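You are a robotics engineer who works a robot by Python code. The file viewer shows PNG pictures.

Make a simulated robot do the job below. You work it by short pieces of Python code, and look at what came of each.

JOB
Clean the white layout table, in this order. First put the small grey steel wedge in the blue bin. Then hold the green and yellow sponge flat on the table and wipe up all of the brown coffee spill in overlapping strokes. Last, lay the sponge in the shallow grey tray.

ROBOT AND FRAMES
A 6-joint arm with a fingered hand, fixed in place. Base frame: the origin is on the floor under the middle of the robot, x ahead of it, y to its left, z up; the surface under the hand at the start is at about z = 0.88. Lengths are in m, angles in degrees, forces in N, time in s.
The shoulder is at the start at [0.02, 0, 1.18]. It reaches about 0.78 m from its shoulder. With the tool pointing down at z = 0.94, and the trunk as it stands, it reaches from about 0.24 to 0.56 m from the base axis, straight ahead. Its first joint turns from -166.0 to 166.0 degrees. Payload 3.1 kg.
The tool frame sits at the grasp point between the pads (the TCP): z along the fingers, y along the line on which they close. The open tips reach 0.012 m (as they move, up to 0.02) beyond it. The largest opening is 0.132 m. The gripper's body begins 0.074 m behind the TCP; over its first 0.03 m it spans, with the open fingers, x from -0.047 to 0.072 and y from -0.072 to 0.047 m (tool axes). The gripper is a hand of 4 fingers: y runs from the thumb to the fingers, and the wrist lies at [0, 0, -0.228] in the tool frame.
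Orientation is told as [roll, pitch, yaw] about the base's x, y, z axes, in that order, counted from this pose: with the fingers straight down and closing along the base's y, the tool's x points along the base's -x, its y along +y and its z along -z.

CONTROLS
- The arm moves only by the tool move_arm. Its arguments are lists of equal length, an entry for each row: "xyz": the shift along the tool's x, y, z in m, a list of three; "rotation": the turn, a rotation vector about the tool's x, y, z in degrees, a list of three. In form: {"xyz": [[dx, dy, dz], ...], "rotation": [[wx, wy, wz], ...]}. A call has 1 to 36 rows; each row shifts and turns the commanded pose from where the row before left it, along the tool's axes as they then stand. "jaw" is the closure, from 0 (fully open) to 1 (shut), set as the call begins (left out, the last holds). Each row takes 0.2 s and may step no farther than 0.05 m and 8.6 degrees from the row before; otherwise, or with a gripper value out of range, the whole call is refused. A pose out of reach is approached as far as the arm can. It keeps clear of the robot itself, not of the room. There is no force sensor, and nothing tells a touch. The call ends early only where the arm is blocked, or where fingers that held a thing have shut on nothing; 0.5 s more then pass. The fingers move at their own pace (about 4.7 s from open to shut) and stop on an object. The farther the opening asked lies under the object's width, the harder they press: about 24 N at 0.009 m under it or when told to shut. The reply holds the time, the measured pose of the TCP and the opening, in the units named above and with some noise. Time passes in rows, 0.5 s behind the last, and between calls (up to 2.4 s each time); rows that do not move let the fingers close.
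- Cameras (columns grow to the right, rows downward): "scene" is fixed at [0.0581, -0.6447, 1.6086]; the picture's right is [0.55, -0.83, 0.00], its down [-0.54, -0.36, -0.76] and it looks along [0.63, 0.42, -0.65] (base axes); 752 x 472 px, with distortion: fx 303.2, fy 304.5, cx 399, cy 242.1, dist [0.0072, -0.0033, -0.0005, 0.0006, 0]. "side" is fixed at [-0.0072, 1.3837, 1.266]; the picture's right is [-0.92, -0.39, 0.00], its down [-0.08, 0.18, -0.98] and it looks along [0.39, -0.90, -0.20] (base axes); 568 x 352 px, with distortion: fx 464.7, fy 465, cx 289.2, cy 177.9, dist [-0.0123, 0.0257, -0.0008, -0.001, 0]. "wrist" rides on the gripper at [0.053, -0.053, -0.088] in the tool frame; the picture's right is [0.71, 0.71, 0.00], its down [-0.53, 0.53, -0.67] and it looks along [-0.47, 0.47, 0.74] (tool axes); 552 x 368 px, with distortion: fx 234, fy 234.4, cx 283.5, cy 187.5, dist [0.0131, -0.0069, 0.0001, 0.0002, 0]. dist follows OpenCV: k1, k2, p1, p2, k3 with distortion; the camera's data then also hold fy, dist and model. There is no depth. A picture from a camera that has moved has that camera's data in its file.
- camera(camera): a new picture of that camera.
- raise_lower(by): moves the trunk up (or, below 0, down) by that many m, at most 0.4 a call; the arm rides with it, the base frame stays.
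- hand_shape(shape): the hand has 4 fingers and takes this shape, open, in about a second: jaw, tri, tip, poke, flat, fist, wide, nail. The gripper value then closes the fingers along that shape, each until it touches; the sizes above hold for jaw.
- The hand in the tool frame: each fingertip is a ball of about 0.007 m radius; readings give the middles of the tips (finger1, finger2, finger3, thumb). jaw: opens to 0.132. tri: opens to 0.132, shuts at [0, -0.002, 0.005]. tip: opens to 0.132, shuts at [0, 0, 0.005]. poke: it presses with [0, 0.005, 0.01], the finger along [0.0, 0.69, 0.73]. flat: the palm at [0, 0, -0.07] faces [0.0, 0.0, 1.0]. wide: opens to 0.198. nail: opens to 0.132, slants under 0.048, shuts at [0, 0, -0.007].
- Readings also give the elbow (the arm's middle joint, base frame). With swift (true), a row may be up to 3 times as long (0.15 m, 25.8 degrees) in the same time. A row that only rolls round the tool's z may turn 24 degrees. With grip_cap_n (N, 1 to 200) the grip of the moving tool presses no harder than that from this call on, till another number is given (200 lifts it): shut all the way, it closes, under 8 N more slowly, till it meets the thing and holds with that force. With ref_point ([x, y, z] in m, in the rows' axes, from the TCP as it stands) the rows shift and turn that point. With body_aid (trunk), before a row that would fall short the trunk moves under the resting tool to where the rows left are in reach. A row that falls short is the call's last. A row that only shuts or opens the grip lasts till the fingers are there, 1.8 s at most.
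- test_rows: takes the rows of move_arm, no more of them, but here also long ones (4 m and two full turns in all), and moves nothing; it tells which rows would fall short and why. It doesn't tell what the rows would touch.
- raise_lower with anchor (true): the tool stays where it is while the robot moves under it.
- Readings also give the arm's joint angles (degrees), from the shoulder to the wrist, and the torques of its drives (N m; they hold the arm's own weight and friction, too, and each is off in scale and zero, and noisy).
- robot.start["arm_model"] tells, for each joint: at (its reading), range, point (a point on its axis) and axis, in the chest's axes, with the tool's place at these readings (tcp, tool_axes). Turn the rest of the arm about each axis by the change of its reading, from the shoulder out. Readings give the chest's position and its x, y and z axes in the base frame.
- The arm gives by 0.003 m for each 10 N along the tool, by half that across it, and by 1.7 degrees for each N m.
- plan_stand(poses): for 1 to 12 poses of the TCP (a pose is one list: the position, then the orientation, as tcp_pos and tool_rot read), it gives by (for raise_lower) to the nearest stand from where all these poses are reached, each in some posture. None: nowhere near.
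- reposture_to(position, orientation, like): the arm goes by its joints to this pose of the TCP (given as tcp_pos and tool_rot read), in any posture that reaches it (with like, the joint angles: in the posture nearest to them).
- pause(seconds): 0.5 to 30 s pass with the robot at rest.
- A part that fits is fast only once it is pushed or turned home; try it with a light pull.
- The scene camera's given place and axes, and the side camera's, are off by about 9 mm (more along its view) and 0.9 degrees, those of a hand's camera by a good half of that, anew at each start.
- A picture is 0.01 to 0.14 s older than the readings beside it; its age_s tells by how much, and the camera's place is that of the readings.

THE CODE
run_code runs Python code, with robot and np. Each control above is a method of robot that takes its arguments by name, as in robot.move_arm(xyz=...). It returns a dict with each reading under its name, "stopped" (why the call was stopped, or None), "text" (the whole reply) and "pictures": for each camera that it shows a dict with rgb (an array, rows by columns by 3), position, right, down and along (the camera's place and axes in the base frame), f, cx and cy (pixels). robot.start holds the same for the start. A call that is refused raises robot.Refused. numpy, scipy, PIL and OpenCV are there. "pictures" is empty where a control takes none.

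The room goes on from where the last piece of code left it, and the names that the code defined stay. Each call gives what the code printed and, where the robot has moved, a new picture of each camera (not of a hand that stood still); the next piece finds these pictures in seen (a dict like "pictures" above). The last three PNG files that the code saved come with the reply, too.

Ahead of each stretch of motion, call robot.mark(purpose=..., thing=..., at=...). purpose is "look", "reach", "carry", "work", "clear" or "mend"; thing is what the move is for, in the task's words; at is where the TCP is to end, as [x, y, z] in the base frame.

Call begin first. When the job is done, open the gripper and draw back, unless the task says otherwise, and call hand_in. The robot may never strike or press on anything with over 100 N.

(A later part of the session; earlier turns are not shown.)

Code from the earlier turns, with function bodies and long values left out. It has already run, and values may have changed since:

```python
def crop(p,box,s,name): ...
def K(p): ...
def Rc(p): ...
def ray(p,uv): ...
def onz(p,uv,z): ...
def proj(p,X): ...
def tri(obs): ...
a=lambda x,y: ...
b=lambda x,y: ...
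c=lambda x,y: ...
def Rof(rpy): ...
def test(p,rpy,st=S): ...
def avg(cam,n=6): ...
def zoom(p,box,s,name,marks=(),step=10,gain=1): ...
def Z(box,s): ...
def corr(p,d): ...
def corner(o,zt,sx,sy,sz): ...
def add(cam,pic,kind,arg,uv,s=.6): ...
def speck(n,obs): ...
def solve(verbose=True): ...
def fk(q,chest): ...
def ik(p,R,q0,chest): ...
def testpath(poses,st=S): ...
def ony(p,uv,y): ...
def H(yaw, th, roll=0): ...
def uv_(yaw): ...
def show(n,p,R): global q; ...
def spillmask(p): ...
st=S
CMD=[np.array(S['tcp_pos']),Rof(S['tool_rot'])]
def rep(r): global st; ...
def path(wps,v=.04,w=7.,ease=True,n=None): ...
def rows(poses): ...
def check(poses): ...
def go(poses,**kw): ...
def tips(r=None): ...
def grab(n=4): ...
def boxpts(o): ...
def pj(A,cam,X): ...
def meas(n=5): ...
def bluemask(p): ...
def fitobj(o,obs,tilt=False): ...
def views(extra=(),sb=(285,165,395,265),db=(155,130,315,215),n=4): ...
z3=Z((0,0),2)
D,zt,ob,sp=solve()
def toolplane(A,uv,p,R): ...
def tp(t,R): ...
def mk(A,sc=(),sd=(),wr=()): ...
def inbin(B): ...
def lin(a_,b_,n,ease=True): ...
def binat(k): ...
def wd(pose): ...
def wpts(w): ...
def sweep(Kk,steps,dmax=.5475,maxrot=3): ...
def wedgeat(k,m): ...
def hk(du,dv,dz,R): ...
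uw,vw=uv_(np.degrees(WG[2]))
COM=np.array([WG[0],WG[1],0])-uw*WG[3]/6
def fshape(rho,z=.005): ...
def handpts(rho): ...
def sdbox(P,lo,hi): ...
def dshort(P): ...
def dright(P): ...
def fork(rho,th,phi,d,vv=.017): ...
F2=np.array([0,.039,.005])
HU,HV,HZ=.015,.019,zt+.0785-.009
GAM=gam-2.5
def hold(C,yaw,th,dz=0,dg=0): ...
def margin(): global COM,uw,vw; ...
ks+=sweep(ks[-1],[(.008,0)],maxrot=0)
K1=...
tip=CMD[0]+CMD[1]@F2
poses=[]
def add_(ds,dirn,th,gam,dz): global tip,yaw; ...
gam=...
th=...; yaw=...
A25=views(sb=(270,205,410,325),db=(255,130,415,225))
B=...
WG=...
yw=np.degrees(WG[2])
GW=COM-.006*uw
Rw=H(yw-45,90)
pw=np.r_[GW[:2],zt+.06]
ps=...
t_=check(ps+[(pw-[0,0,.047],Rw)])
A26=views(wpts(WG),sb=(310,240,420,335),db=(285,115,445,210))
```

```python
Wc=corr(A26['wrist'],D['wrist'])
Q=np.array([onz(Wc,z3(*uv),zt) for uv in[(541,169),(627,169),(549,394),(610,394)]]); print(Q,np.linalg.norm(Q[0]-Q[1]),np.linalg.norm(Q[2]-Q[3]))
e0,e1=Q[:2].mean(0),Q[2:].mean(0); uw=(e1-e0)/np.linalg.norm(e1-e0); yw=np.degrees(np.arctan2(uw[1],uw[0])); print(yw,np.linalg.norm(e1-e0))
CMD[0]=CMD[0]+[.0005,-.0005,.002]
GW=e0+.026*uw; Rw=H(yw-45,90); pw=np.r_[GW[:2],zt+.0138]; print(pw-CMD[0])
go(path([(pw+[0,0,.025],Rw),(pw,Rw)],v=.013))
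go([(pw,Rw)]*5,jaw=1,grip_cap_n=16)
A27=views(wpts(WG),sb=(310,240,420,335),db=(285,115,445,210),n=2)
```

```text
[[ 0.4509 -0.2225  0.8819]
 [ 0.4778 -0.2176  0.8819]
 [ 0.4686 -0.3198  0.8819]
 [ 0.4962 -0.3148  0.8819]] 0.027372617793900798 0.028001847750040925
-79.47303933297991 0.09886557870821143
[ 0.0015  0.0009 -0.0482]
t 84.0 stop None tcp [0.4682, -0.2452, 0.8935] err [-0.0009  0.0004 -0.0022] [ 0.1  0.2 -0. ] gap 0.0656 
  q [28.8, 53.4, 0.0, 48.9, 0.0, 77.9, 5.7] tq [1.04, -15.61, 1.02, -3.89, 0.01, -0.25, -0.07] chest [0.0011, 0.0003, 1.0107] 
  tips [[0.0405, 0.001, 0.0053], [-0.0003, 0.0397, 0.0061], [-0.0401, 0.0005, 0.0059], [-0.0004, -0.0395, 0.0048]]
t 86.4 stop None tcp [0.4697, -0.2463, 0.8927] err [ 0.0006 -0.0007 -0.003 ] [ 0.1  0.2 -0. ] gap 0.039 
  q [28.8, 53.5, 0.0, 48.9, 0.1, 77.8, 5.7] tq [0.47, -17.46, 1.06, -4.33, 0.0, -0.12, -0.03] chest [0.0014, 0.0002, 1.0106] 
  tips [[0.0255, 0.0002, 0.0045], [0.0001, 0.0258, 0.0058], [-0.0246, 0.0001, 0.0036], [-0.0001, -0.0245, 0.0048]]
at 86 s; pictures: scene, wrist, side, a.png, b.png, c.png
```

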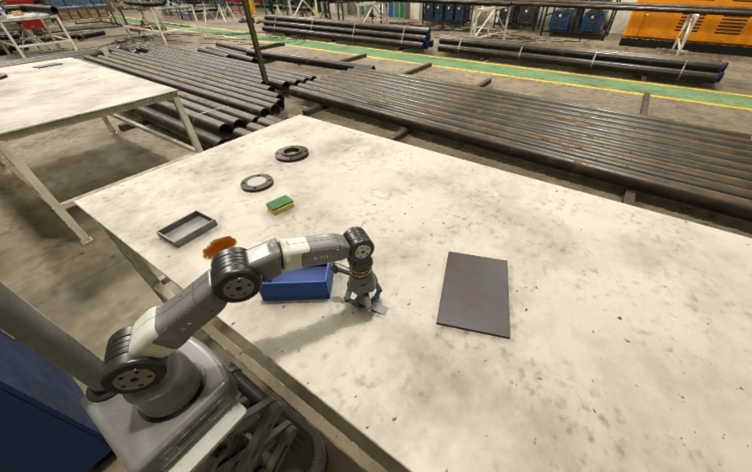

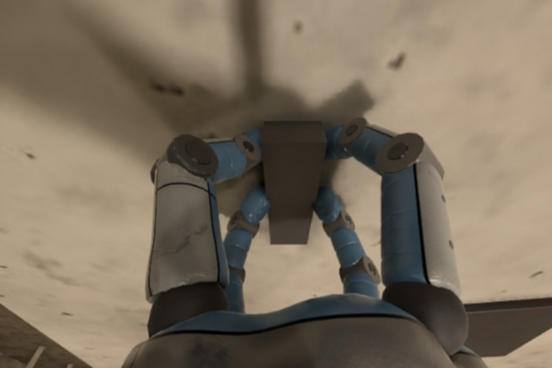

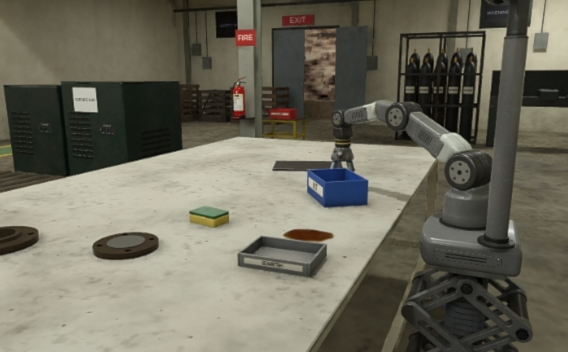

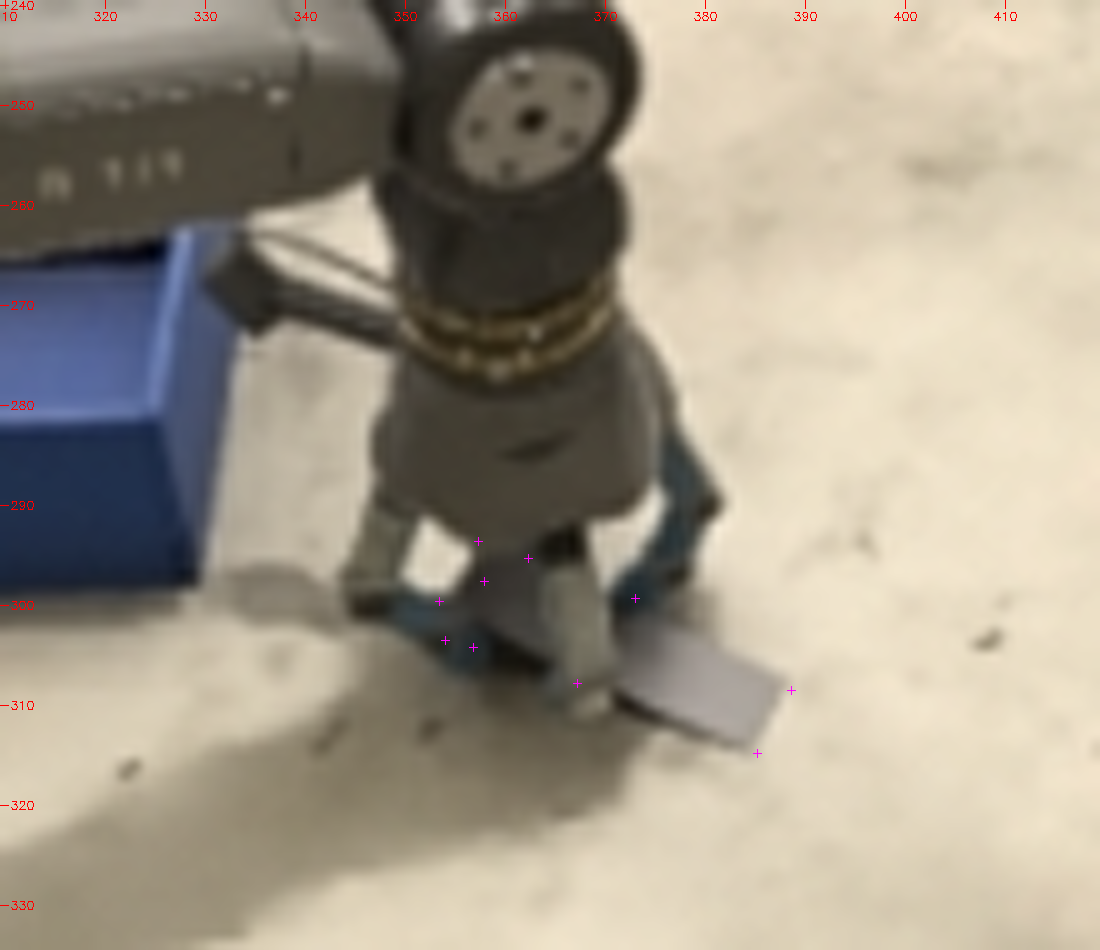

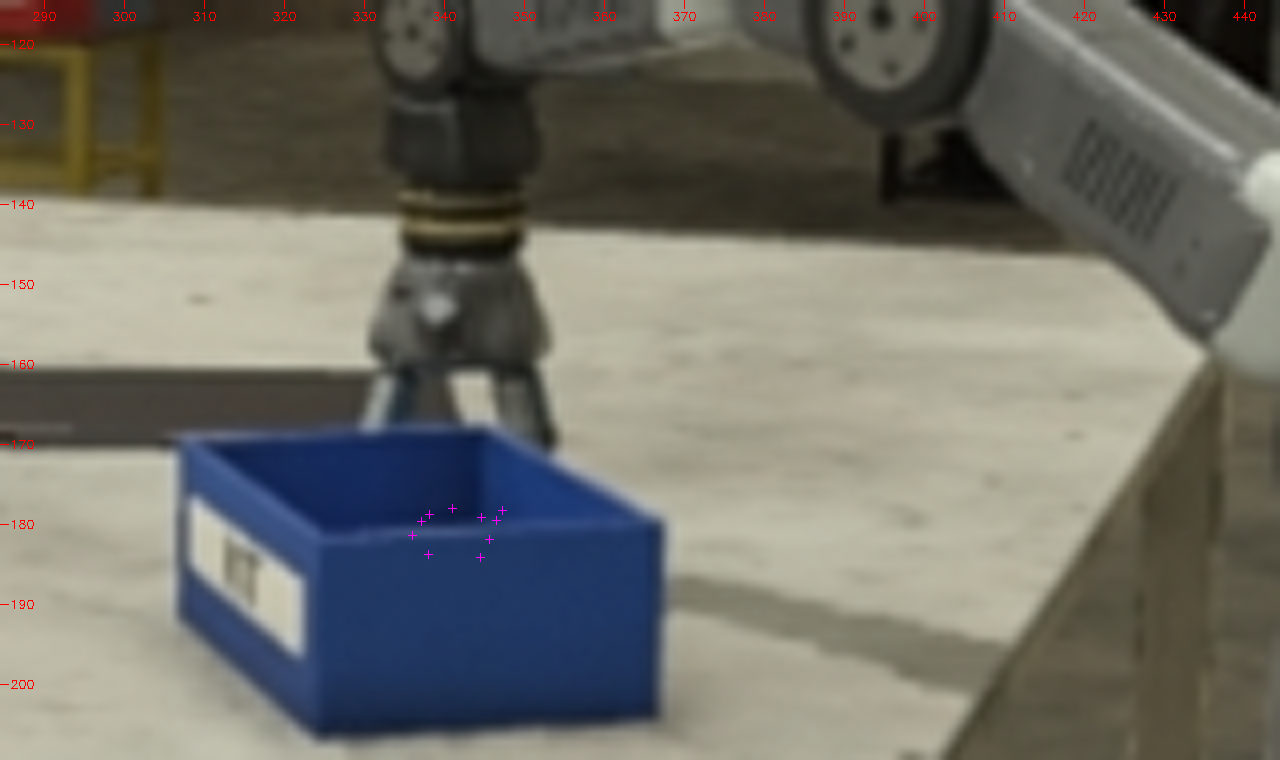

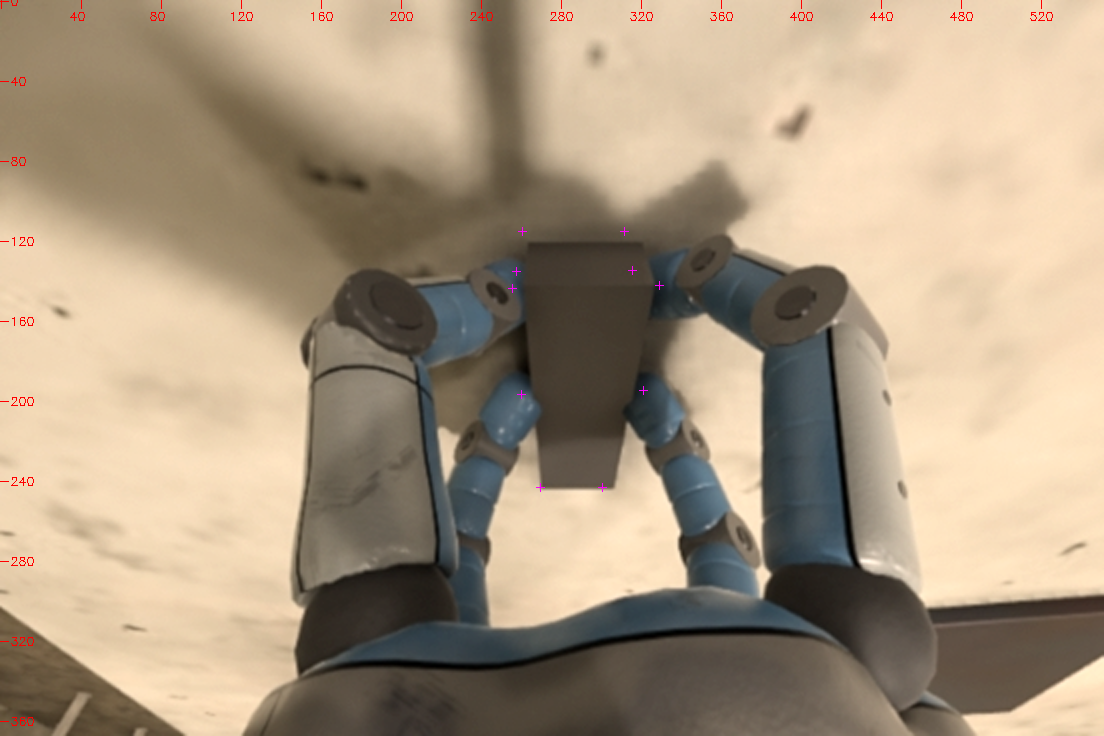

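```python
CMD[0]=CMD[0]+[0,0,-.002]; pw=CMD[0].copy()
yb=np.degrees(B[2]); u,v=uv_(yb); PB=np.array([B[0],B[1],pw[2]+.005])-.015*u
robot.mark(purpose='carry',thing='small grey steel wedge',at=PB.tolist())
go(path([(pw+[-.003,0,.03],Rw)],v=.01))
```

```text
t 87.8 stop None tcp [0.4663, -0.2442, 0.9246] err [0.0002 0.0014 0.0009] [ 0.1  0.2 -0. ] gap 0.0345 
  q [28.8, 51.9, 0.0, 45.5, 0.0, 82.8, 5.7] tq [0.43, -16.76, 1.08, -4.1, 0.01, -0.19, -0.03] chest [0.0014, 0.0002, 1.0106] 
  tips [[0.0255, 0.0002, 0.0045], [-0.0001, 0.0056, -0.0034], [-0.0072, -0.0003, -0.0029], [-0.0002, -0.023, 0.0044]]
at 88 s; pictures: scene, wrist, side
```

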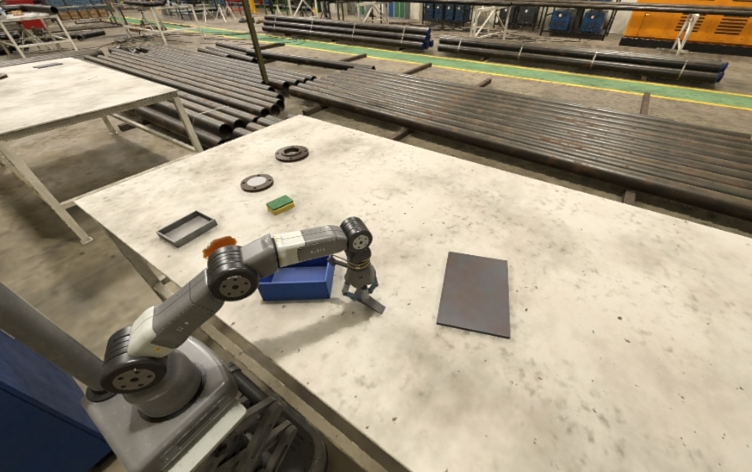

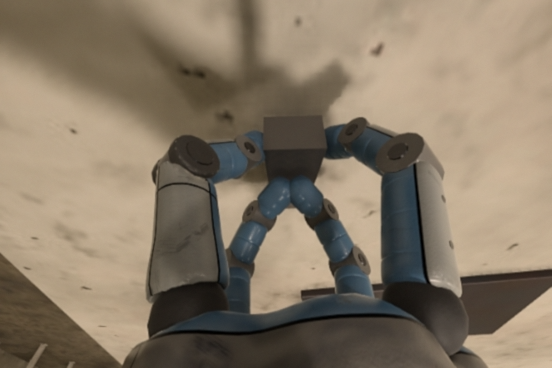

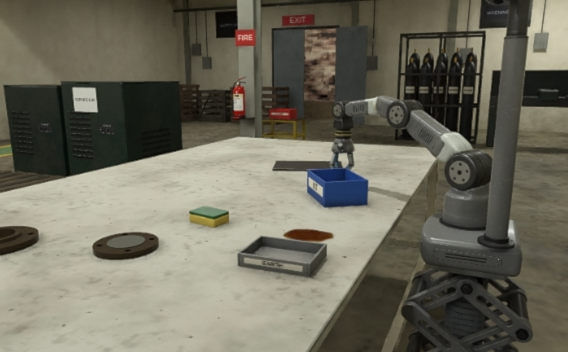

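```python
robot.mark(purpose='mend',thing='small grey steel wedge',at=pw.tolist())
go(path([(pw+[0,0,.001],Rw)],v=.01))
go([tuple(CMD)]*3+path([(pw+.007*uw+[0,0,.04],H(yw-20,90))],v=.015),jaw=.68)
rep(robot.hand_shape(shape='tip'))
A28=views(wpts(WG),sb=(310,240,420,335),db=(285,115,445,210),n=3)
```

```text
t 88.9 stop None tcp [0.4693, -0.2444, 0.898] err [0.0002 0.0012 0.0033] [-0.2  0.2  0.1] gap 0.0349 
  q [28.5, 53.0, 0.0, 49.1, -0.2, 78.0, 6.0] tq [0.26, -13.35, 1.09, -3.33, 0.14, -0.47, -0.03] chest [0.0007, 0.0007, 1.0107] 
  tips [[0.0255, -0.0002, 0.0045], [0.0005, 0.0045, -0.0057], [-0.007, -0.0002, -0.0039], [-0.0002, -0.023, 0.0044]]
t 91.8 stop None tcp [0.47, -0.2499, 0.9348] err [-0.0004  0.0026  0.0011] [0.3 0.1 0.2] gap 0.064 
  q [29.3, 54.6, 0.0, 38.1, 0.2, 87.5, -20.1] tq [0.84, -15.58, 1.09, -3.89, -0.05, -0.12, -0.02] chest [0.0012, 0.0003, 1.0107] 
  tips [[0.0397, 0.0005, 0.005], [-0.0002, 0.0388, 0.005], [-0.0392, -0.0002, 0.0045], [-0.0003, -0.0388, 0.0043]]
t 92.7 stop None tcp [0.4699, -0.25, 0.9346] err [-0.0005  0.0025  0.0009] [0.2 0.2 0.1] gap 0.1291 
  q [29.3, 54.6, 0.0, 38.2, 0.2, 87.4, -19.9] tq [0.51, -16.12, 1.05, -3.72, 0.0, -0.11, -0.03] chest [0.0012, 0.0003, 1.0107] 
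  tips [[0.0917, -0.0005, -0.006], [0.0003, 0.072, 0.0056], [-0.0926, 0.0, -0.0071], [-0.0004, -0.072, 0.0043]]
at 93 s; pictures: scene, wrist, side, a.png, b.png, c.png
```

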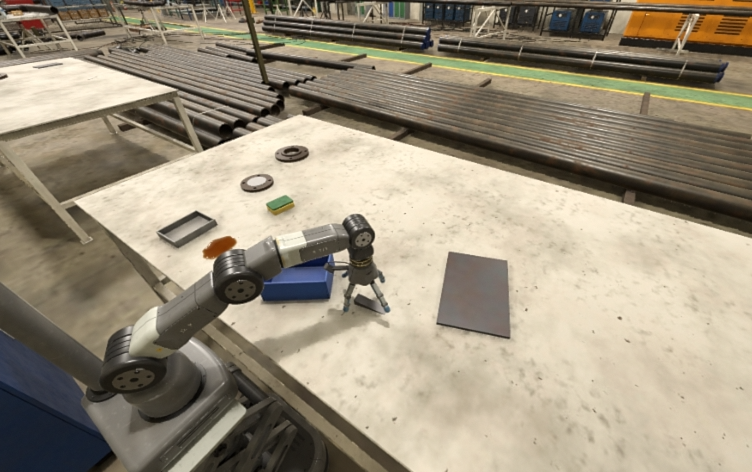

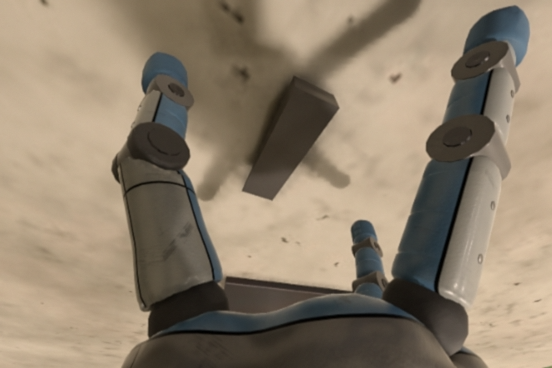

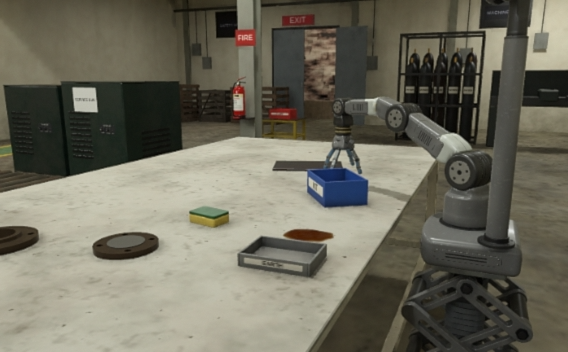

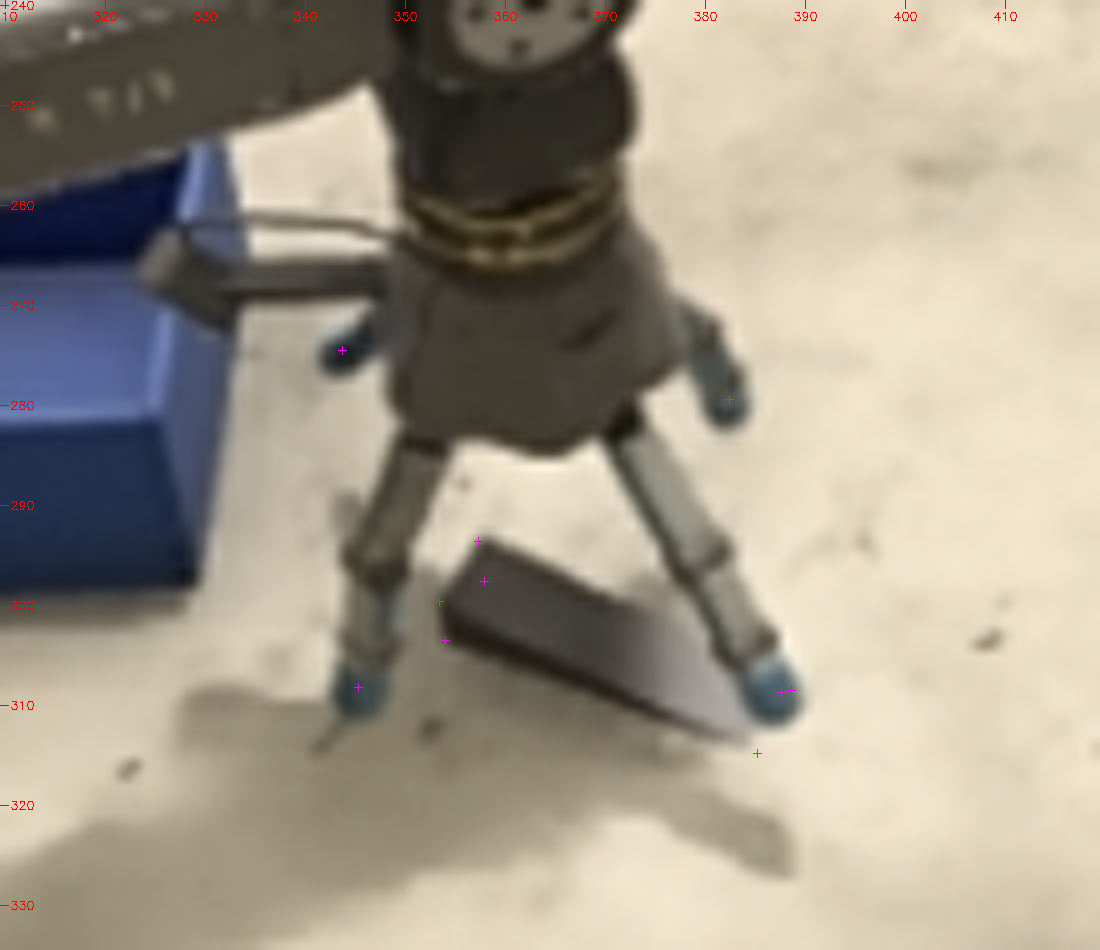

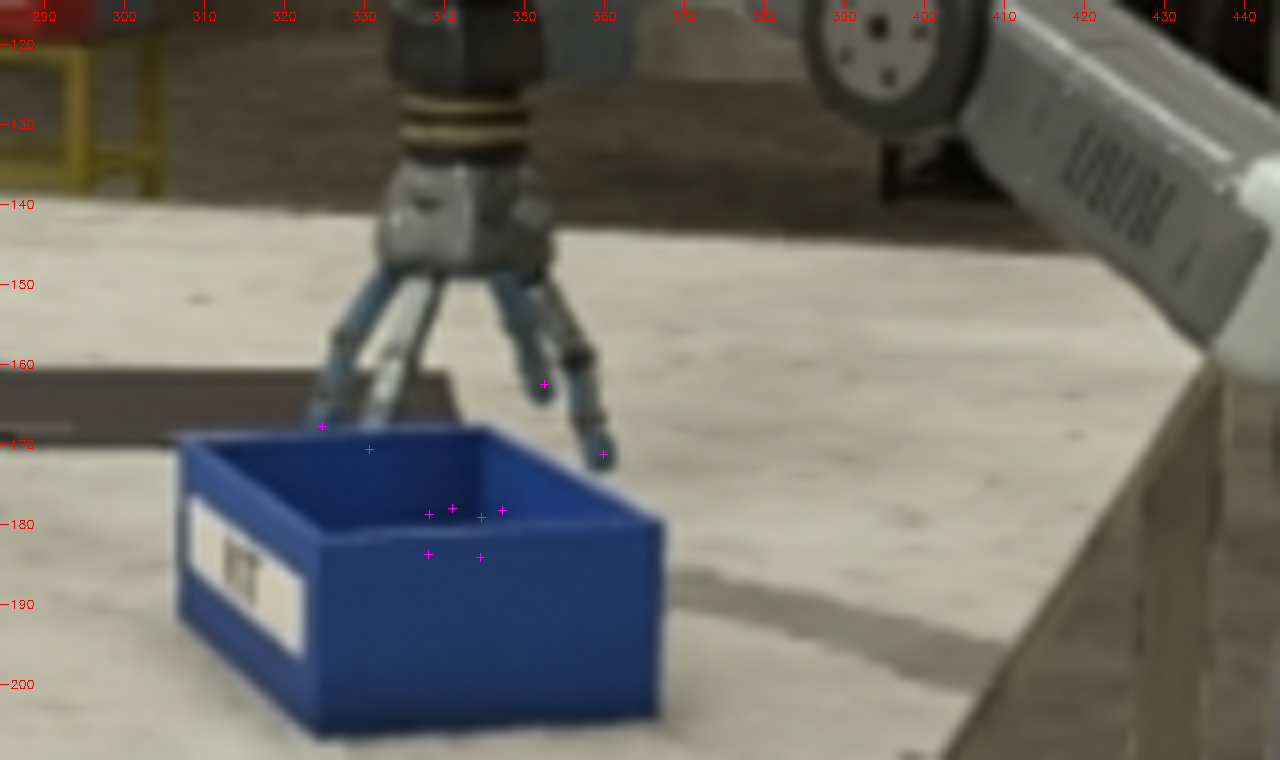

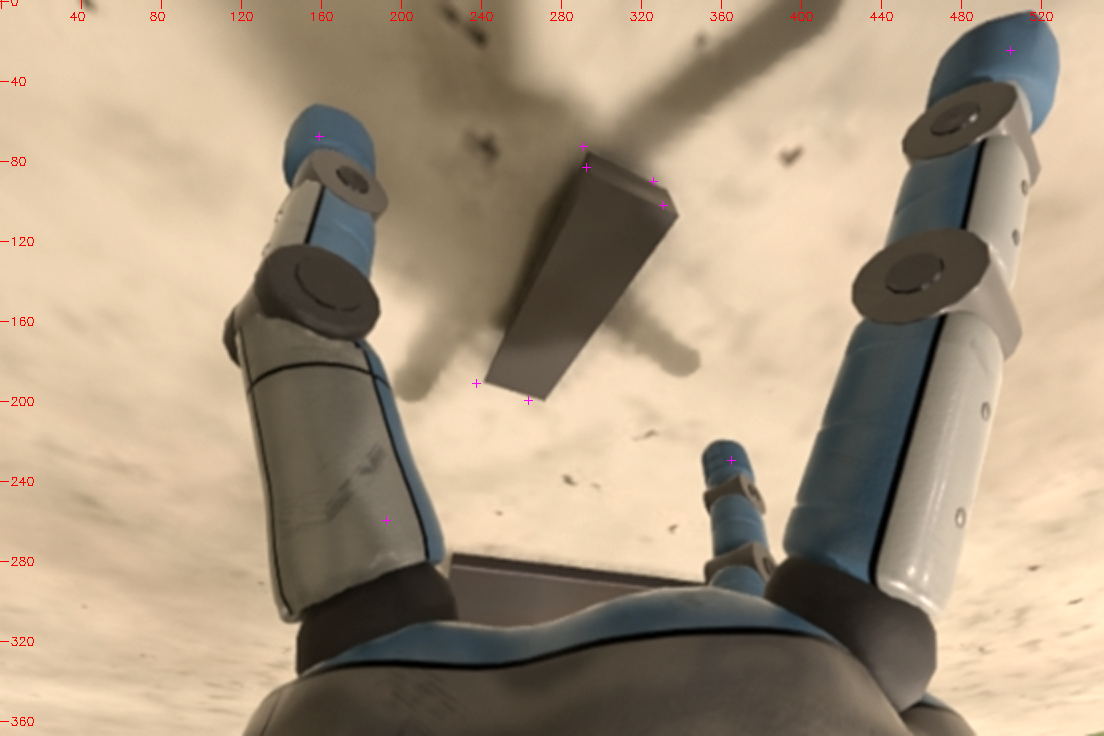

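```python
Wc=corr(A28['wrist'],D['wrist'])
Q=np.array([onz(Wc,z3(*uv),zt) for uv in[(588,150),(665,189),(483,381),(544,401)]]); print(Q,np.linalg.norm(Q[0]-Q[1]))
e0,e1=Q[:2].mean(0),Q[2:].mean(0); uw=(e1-e0)/np.linalg.norm(e1-e0); yw=np.degrees(np.arctan2(uw[1],uw[0])); Lw=np.linalg.norm(e1-e0); print(yw,Lw)
print([(h,np.linalg.norm((onz(Wc,z3(679,214),zt+h)-Q[1])[:2]).round(4)) for h in(.016,.018,.02,.022)])
CMD[0]=CMD[0]+[0,.0015,.0003]
GW=e0+.0335*uw; Rw=H(yw,90); pw=np.r_[GW[:2],zt+.0118]; print(pw-CMD[0])
robot.mark(purpose='reach',thing='small grey steel wedge',at=pw.tolist())
go(path([(pw+[0,0,.022],Rw),(pw,Rw)],n=9),jaw=.66)
A29=views(Q,sb=(310,240,420,335),db=(285,115,445,210),n=2)
```

```text
[[ 0.4518 -0.2207  0.8819]
 [ 0.478  -0.2159  0.8819]
 [ 0.4705 -0.3184  0.8819]
 [ 0.498  -0.3135  0.8819]] 0.026615390346612176
-78.78183065922892 0.09957197780587115
[(0.016, np.float64(0.002)), (0.018, np.float64(0.0011)), (0.02, np.float64(0.0006)), (0.022, np.float64(0.0012))]
[ 0.001  -0.0001 -0.0403]
t 95.0 stop None tcp [0.4709, -0.2513, 0.8929] err [-0.0005 -0.0001 -0.0008] [ 0.2  0.1 -0. ] gap 0.0449 
  q [29.2, 54.9, 0.0, 46.2, 0.1, 79.0, -40.4] tq [0.59, -16.67, 1.05, -3.54, -0.03, -0.14, -0.01] chest [0.0012, 0.0003, 1.0107] 
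  tips [[0.0933, 0.0012, -0.0061], [0.0001, 0.0268, 0.0042], [-0.0935, 0.0001, -0.0068], [-0.0003, -0.0281, 0.0053]]
at 95 s; pictures: scene, wrist, side, a.png, b.png, c.png
```

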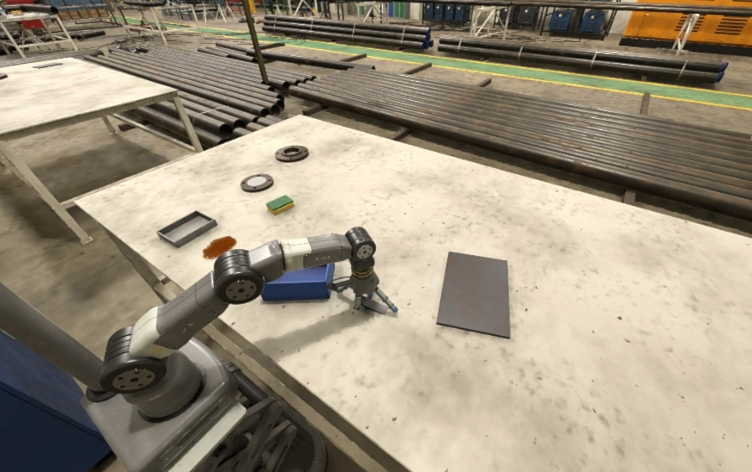

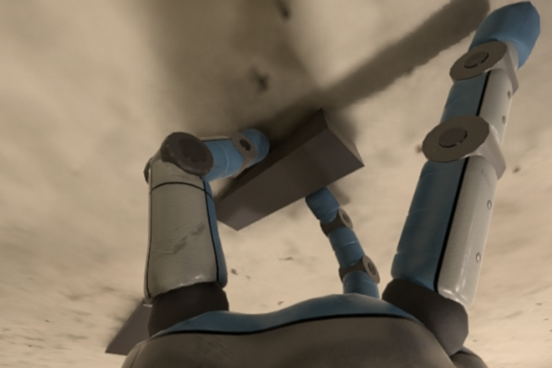

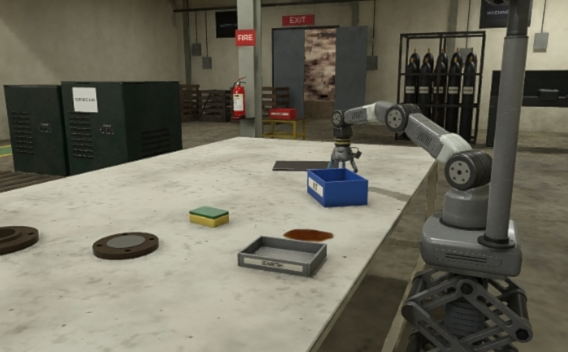

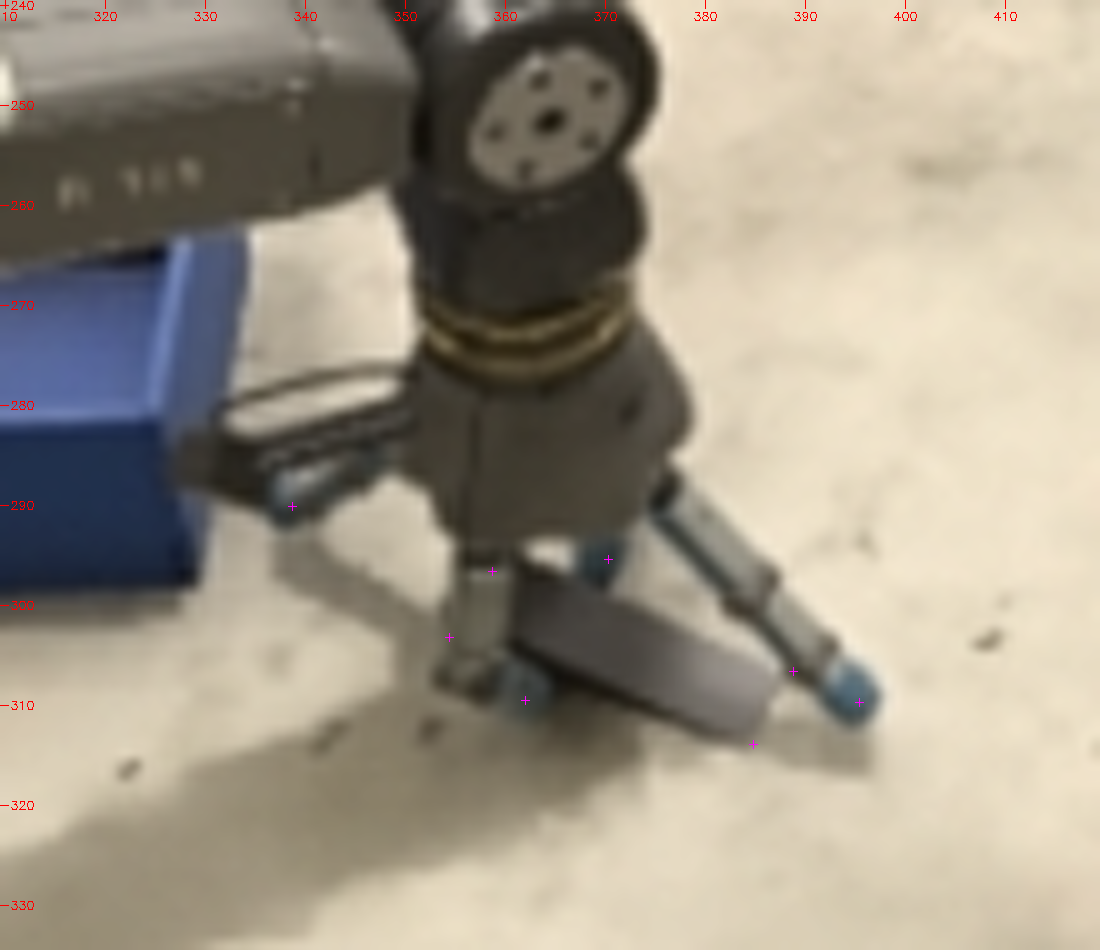

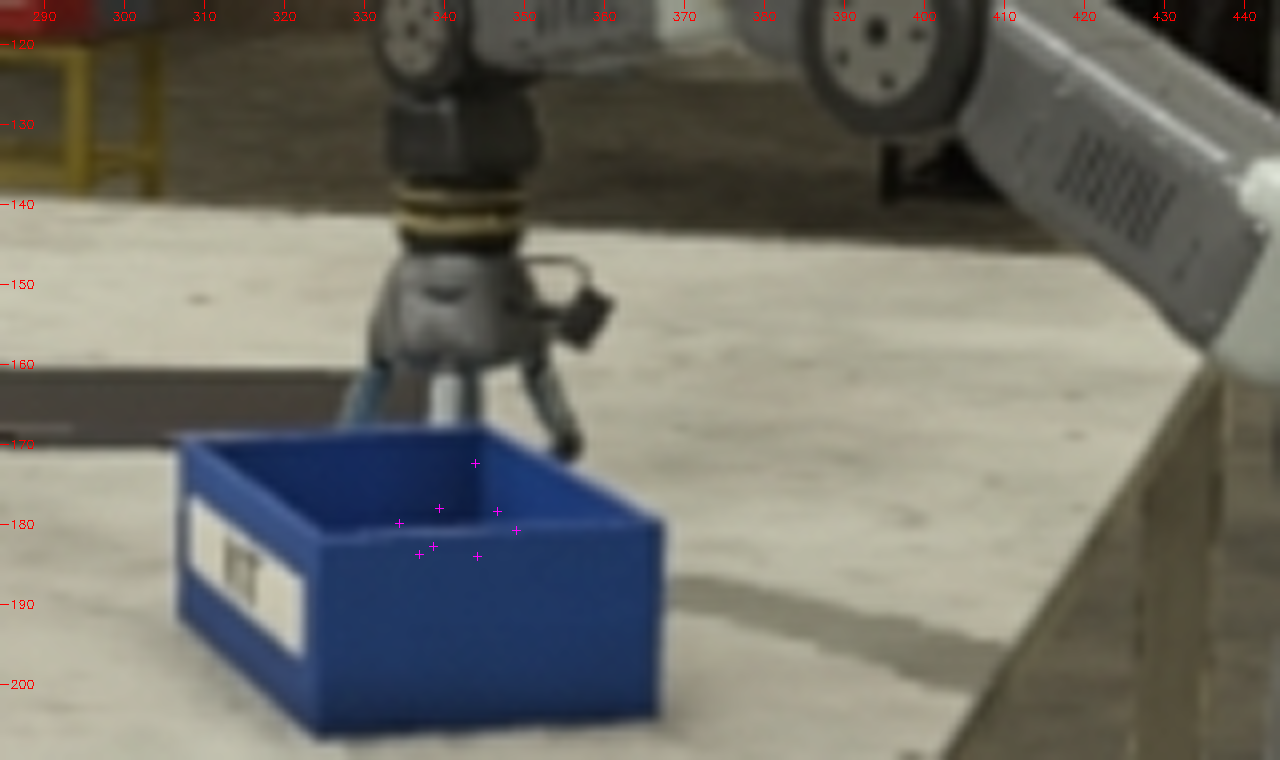

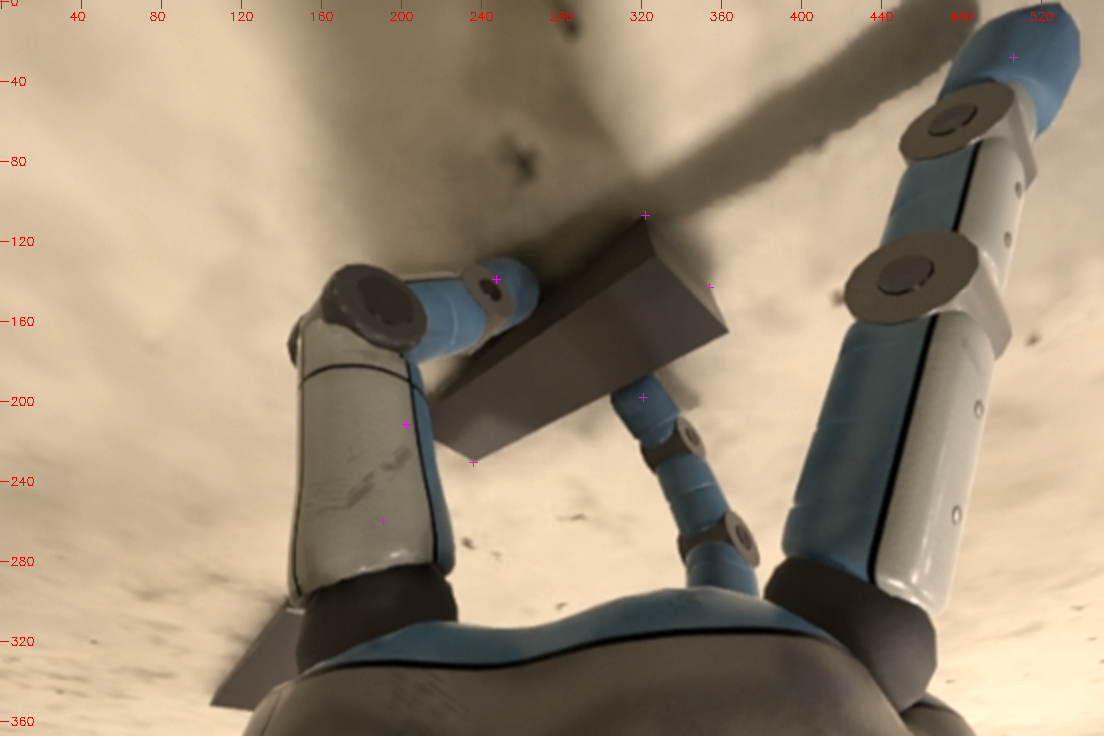

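```python
pw=pw-[0,0,.0012]
go([(pw,Rw)]*4,jaw=1,grip_cap_n=12)
robot.mark(purpose='carry',thing='small grey steel wedge',at=[B[0],B[1],pw[2]+.005])
go(path([(pw+[-.002,0,.026],Rw)],v=.008))
A30=views(Q+[0,0,.026],sb=(310,240,420,335),db=(285,115,445,210),n=2)
```

```text
t 96.3 stop None tcp [0.4718, -0.2496, 0.8929] err [0.0004 0.0016 0.0004] [ 0.2  0.1 -0. ] gap 0.0242 
  q [29.1, 55.2, 0.0, 45.8, 0.2, 79.1, -40.4] tq [0.62, -16.16, 1.12, -3.5, 0.04, -0.42, -0.05] chest [0.001, 0.0003, 1.0106] 
  tips [[0.094, -0.0002, -0.0078], [0.0007, 0.018, 0.005], [-0.0916, -0.0003, -0.0064], [0.0008, -0.0182, 0.0045]]
t 97.9 stop None tcp [0.4708, -0.2507, 0.9178] err [ 0.0014  0.0005 -0.0007] [ 0.2  0.1 -0. ] gap 0.0241 
  q [29.3, 54.1, 0.0, 42.5, 0.1, 83.5, -40.5] tq [0.52, -18.31, 1.06, -4.17, -0.01, -0.22, -0.01] chest [0.0014, 0.0001, 1.0106] 
  tips [[0.0757, 0.0005, 0.0032], [-0.0002, 0.0193, 0.0051], [-0.0813, 0.0003, 0.002], [0.0006, -0.0174, 0.0046]]
at 98 s; pictures: scene, wrist, side, a.png, b.png, c.png
```

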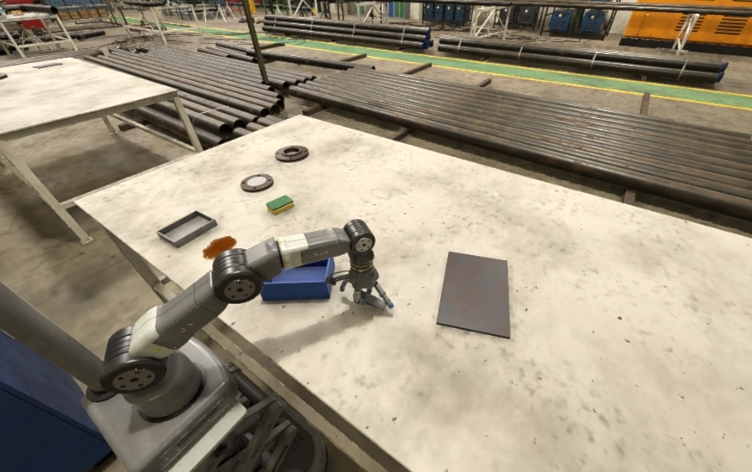

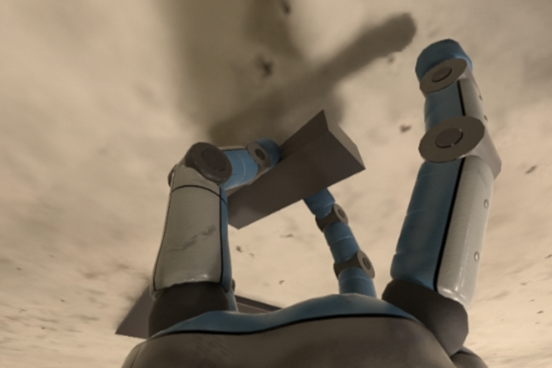

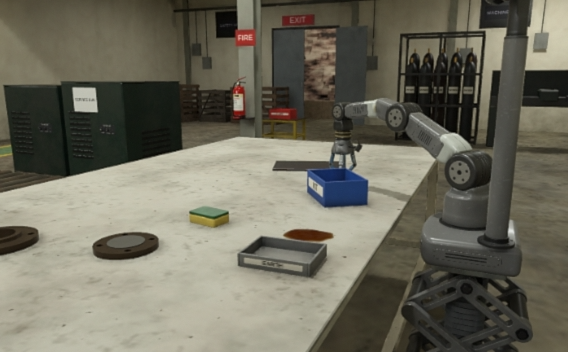

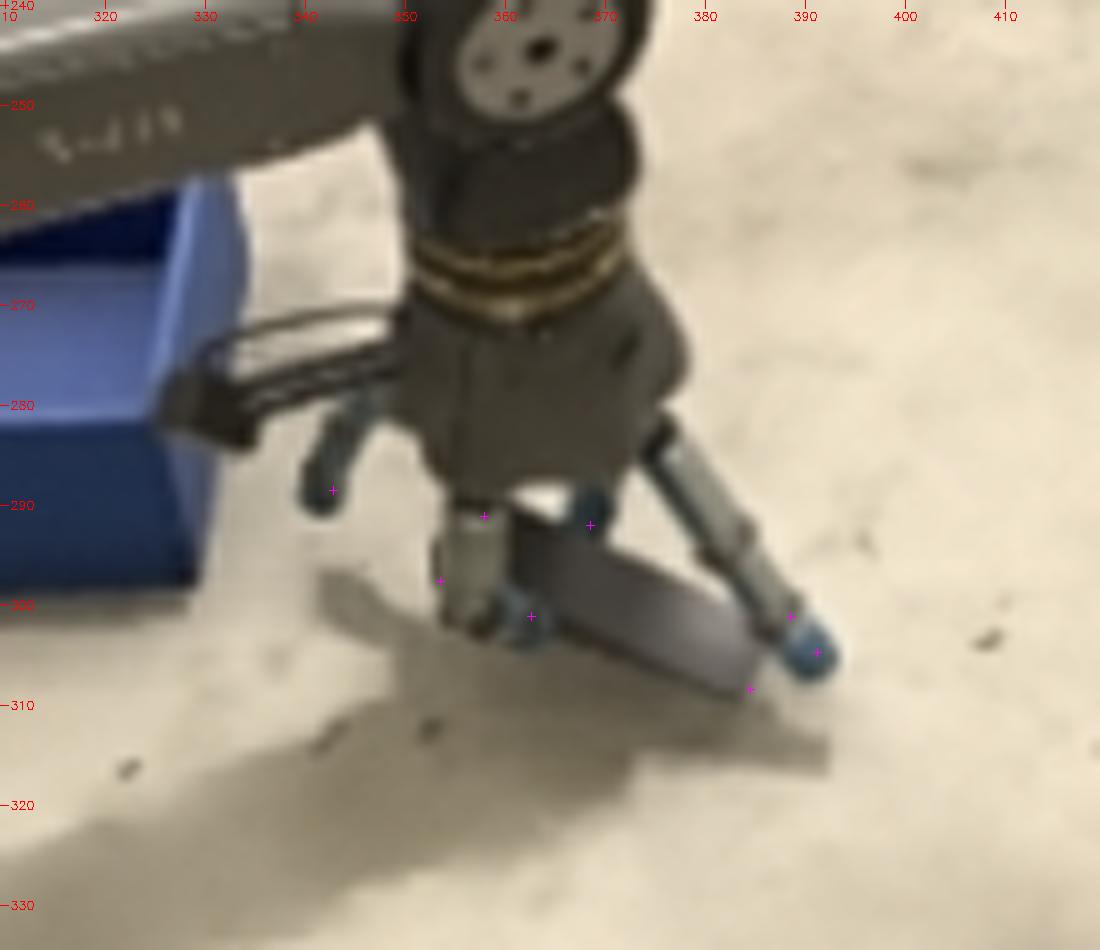

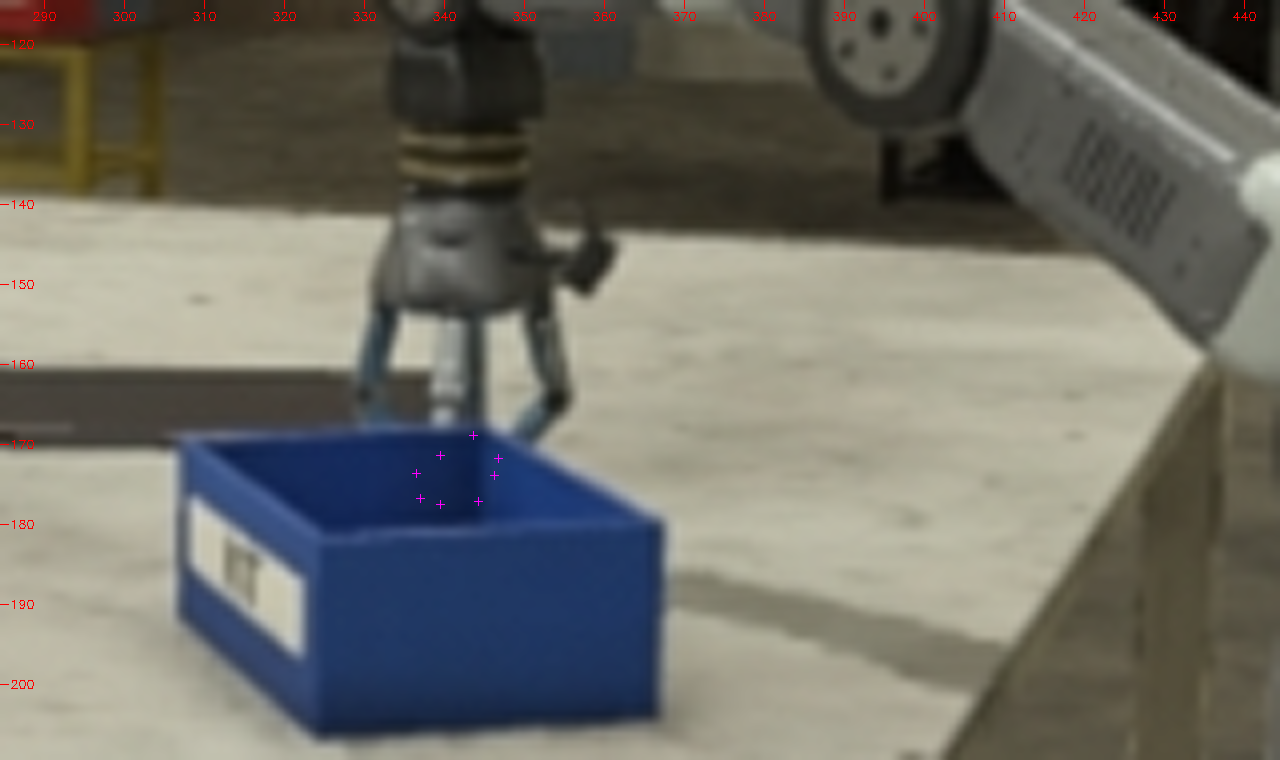

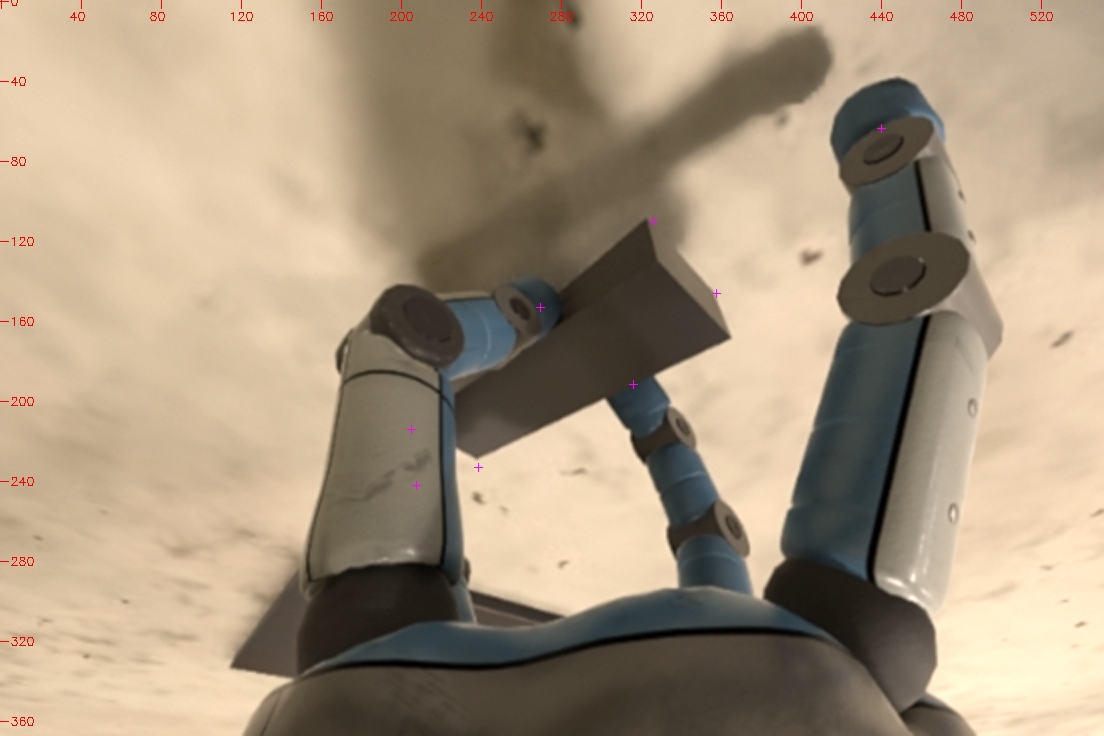

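```python
Rb=H(yb-32,90); PB=np.array([B[0],B[1],.99])
ps=path([([.458,-.251,.965],Rw),([.442,-.235,1.0],Rw),([.428,-.08,1.002],Rb),(PB,Rb)],v=.022)
t_=check(ps); print(len(ps),t_)
if t_.startswith('every'): go(ps)
A31=views(boxpts(B),sb=(240,220,350,315),db=(275,125,435,220),n=3)
```

```text
15 every row is in reach
t 102.1 stop None tcp [0.4226, -0.0229, 0.9914] err [0.0003 0.0022 0.0014] [0.4 0.1 0. ] gap 0.024 
  q [3.7, 21.4, 0.0, 83.0, 0.4, 75.6, -8.1] tq [0.81, -12.56, 1.09, -4.16, 0.0, 0.0, -0.07] chest [0.0024, 0.0001, 1.0088] 
  tips [[0.0757, 0.0005, 0.0032], [-0.0002, 0.0193, 0.0051], [-0.0833, 0.0005, 0.0005], [0.0006, -0.0174, 0.0046]]
at 102 s; pictures: scene, wrist, side, a.png, b.png, c.png
```

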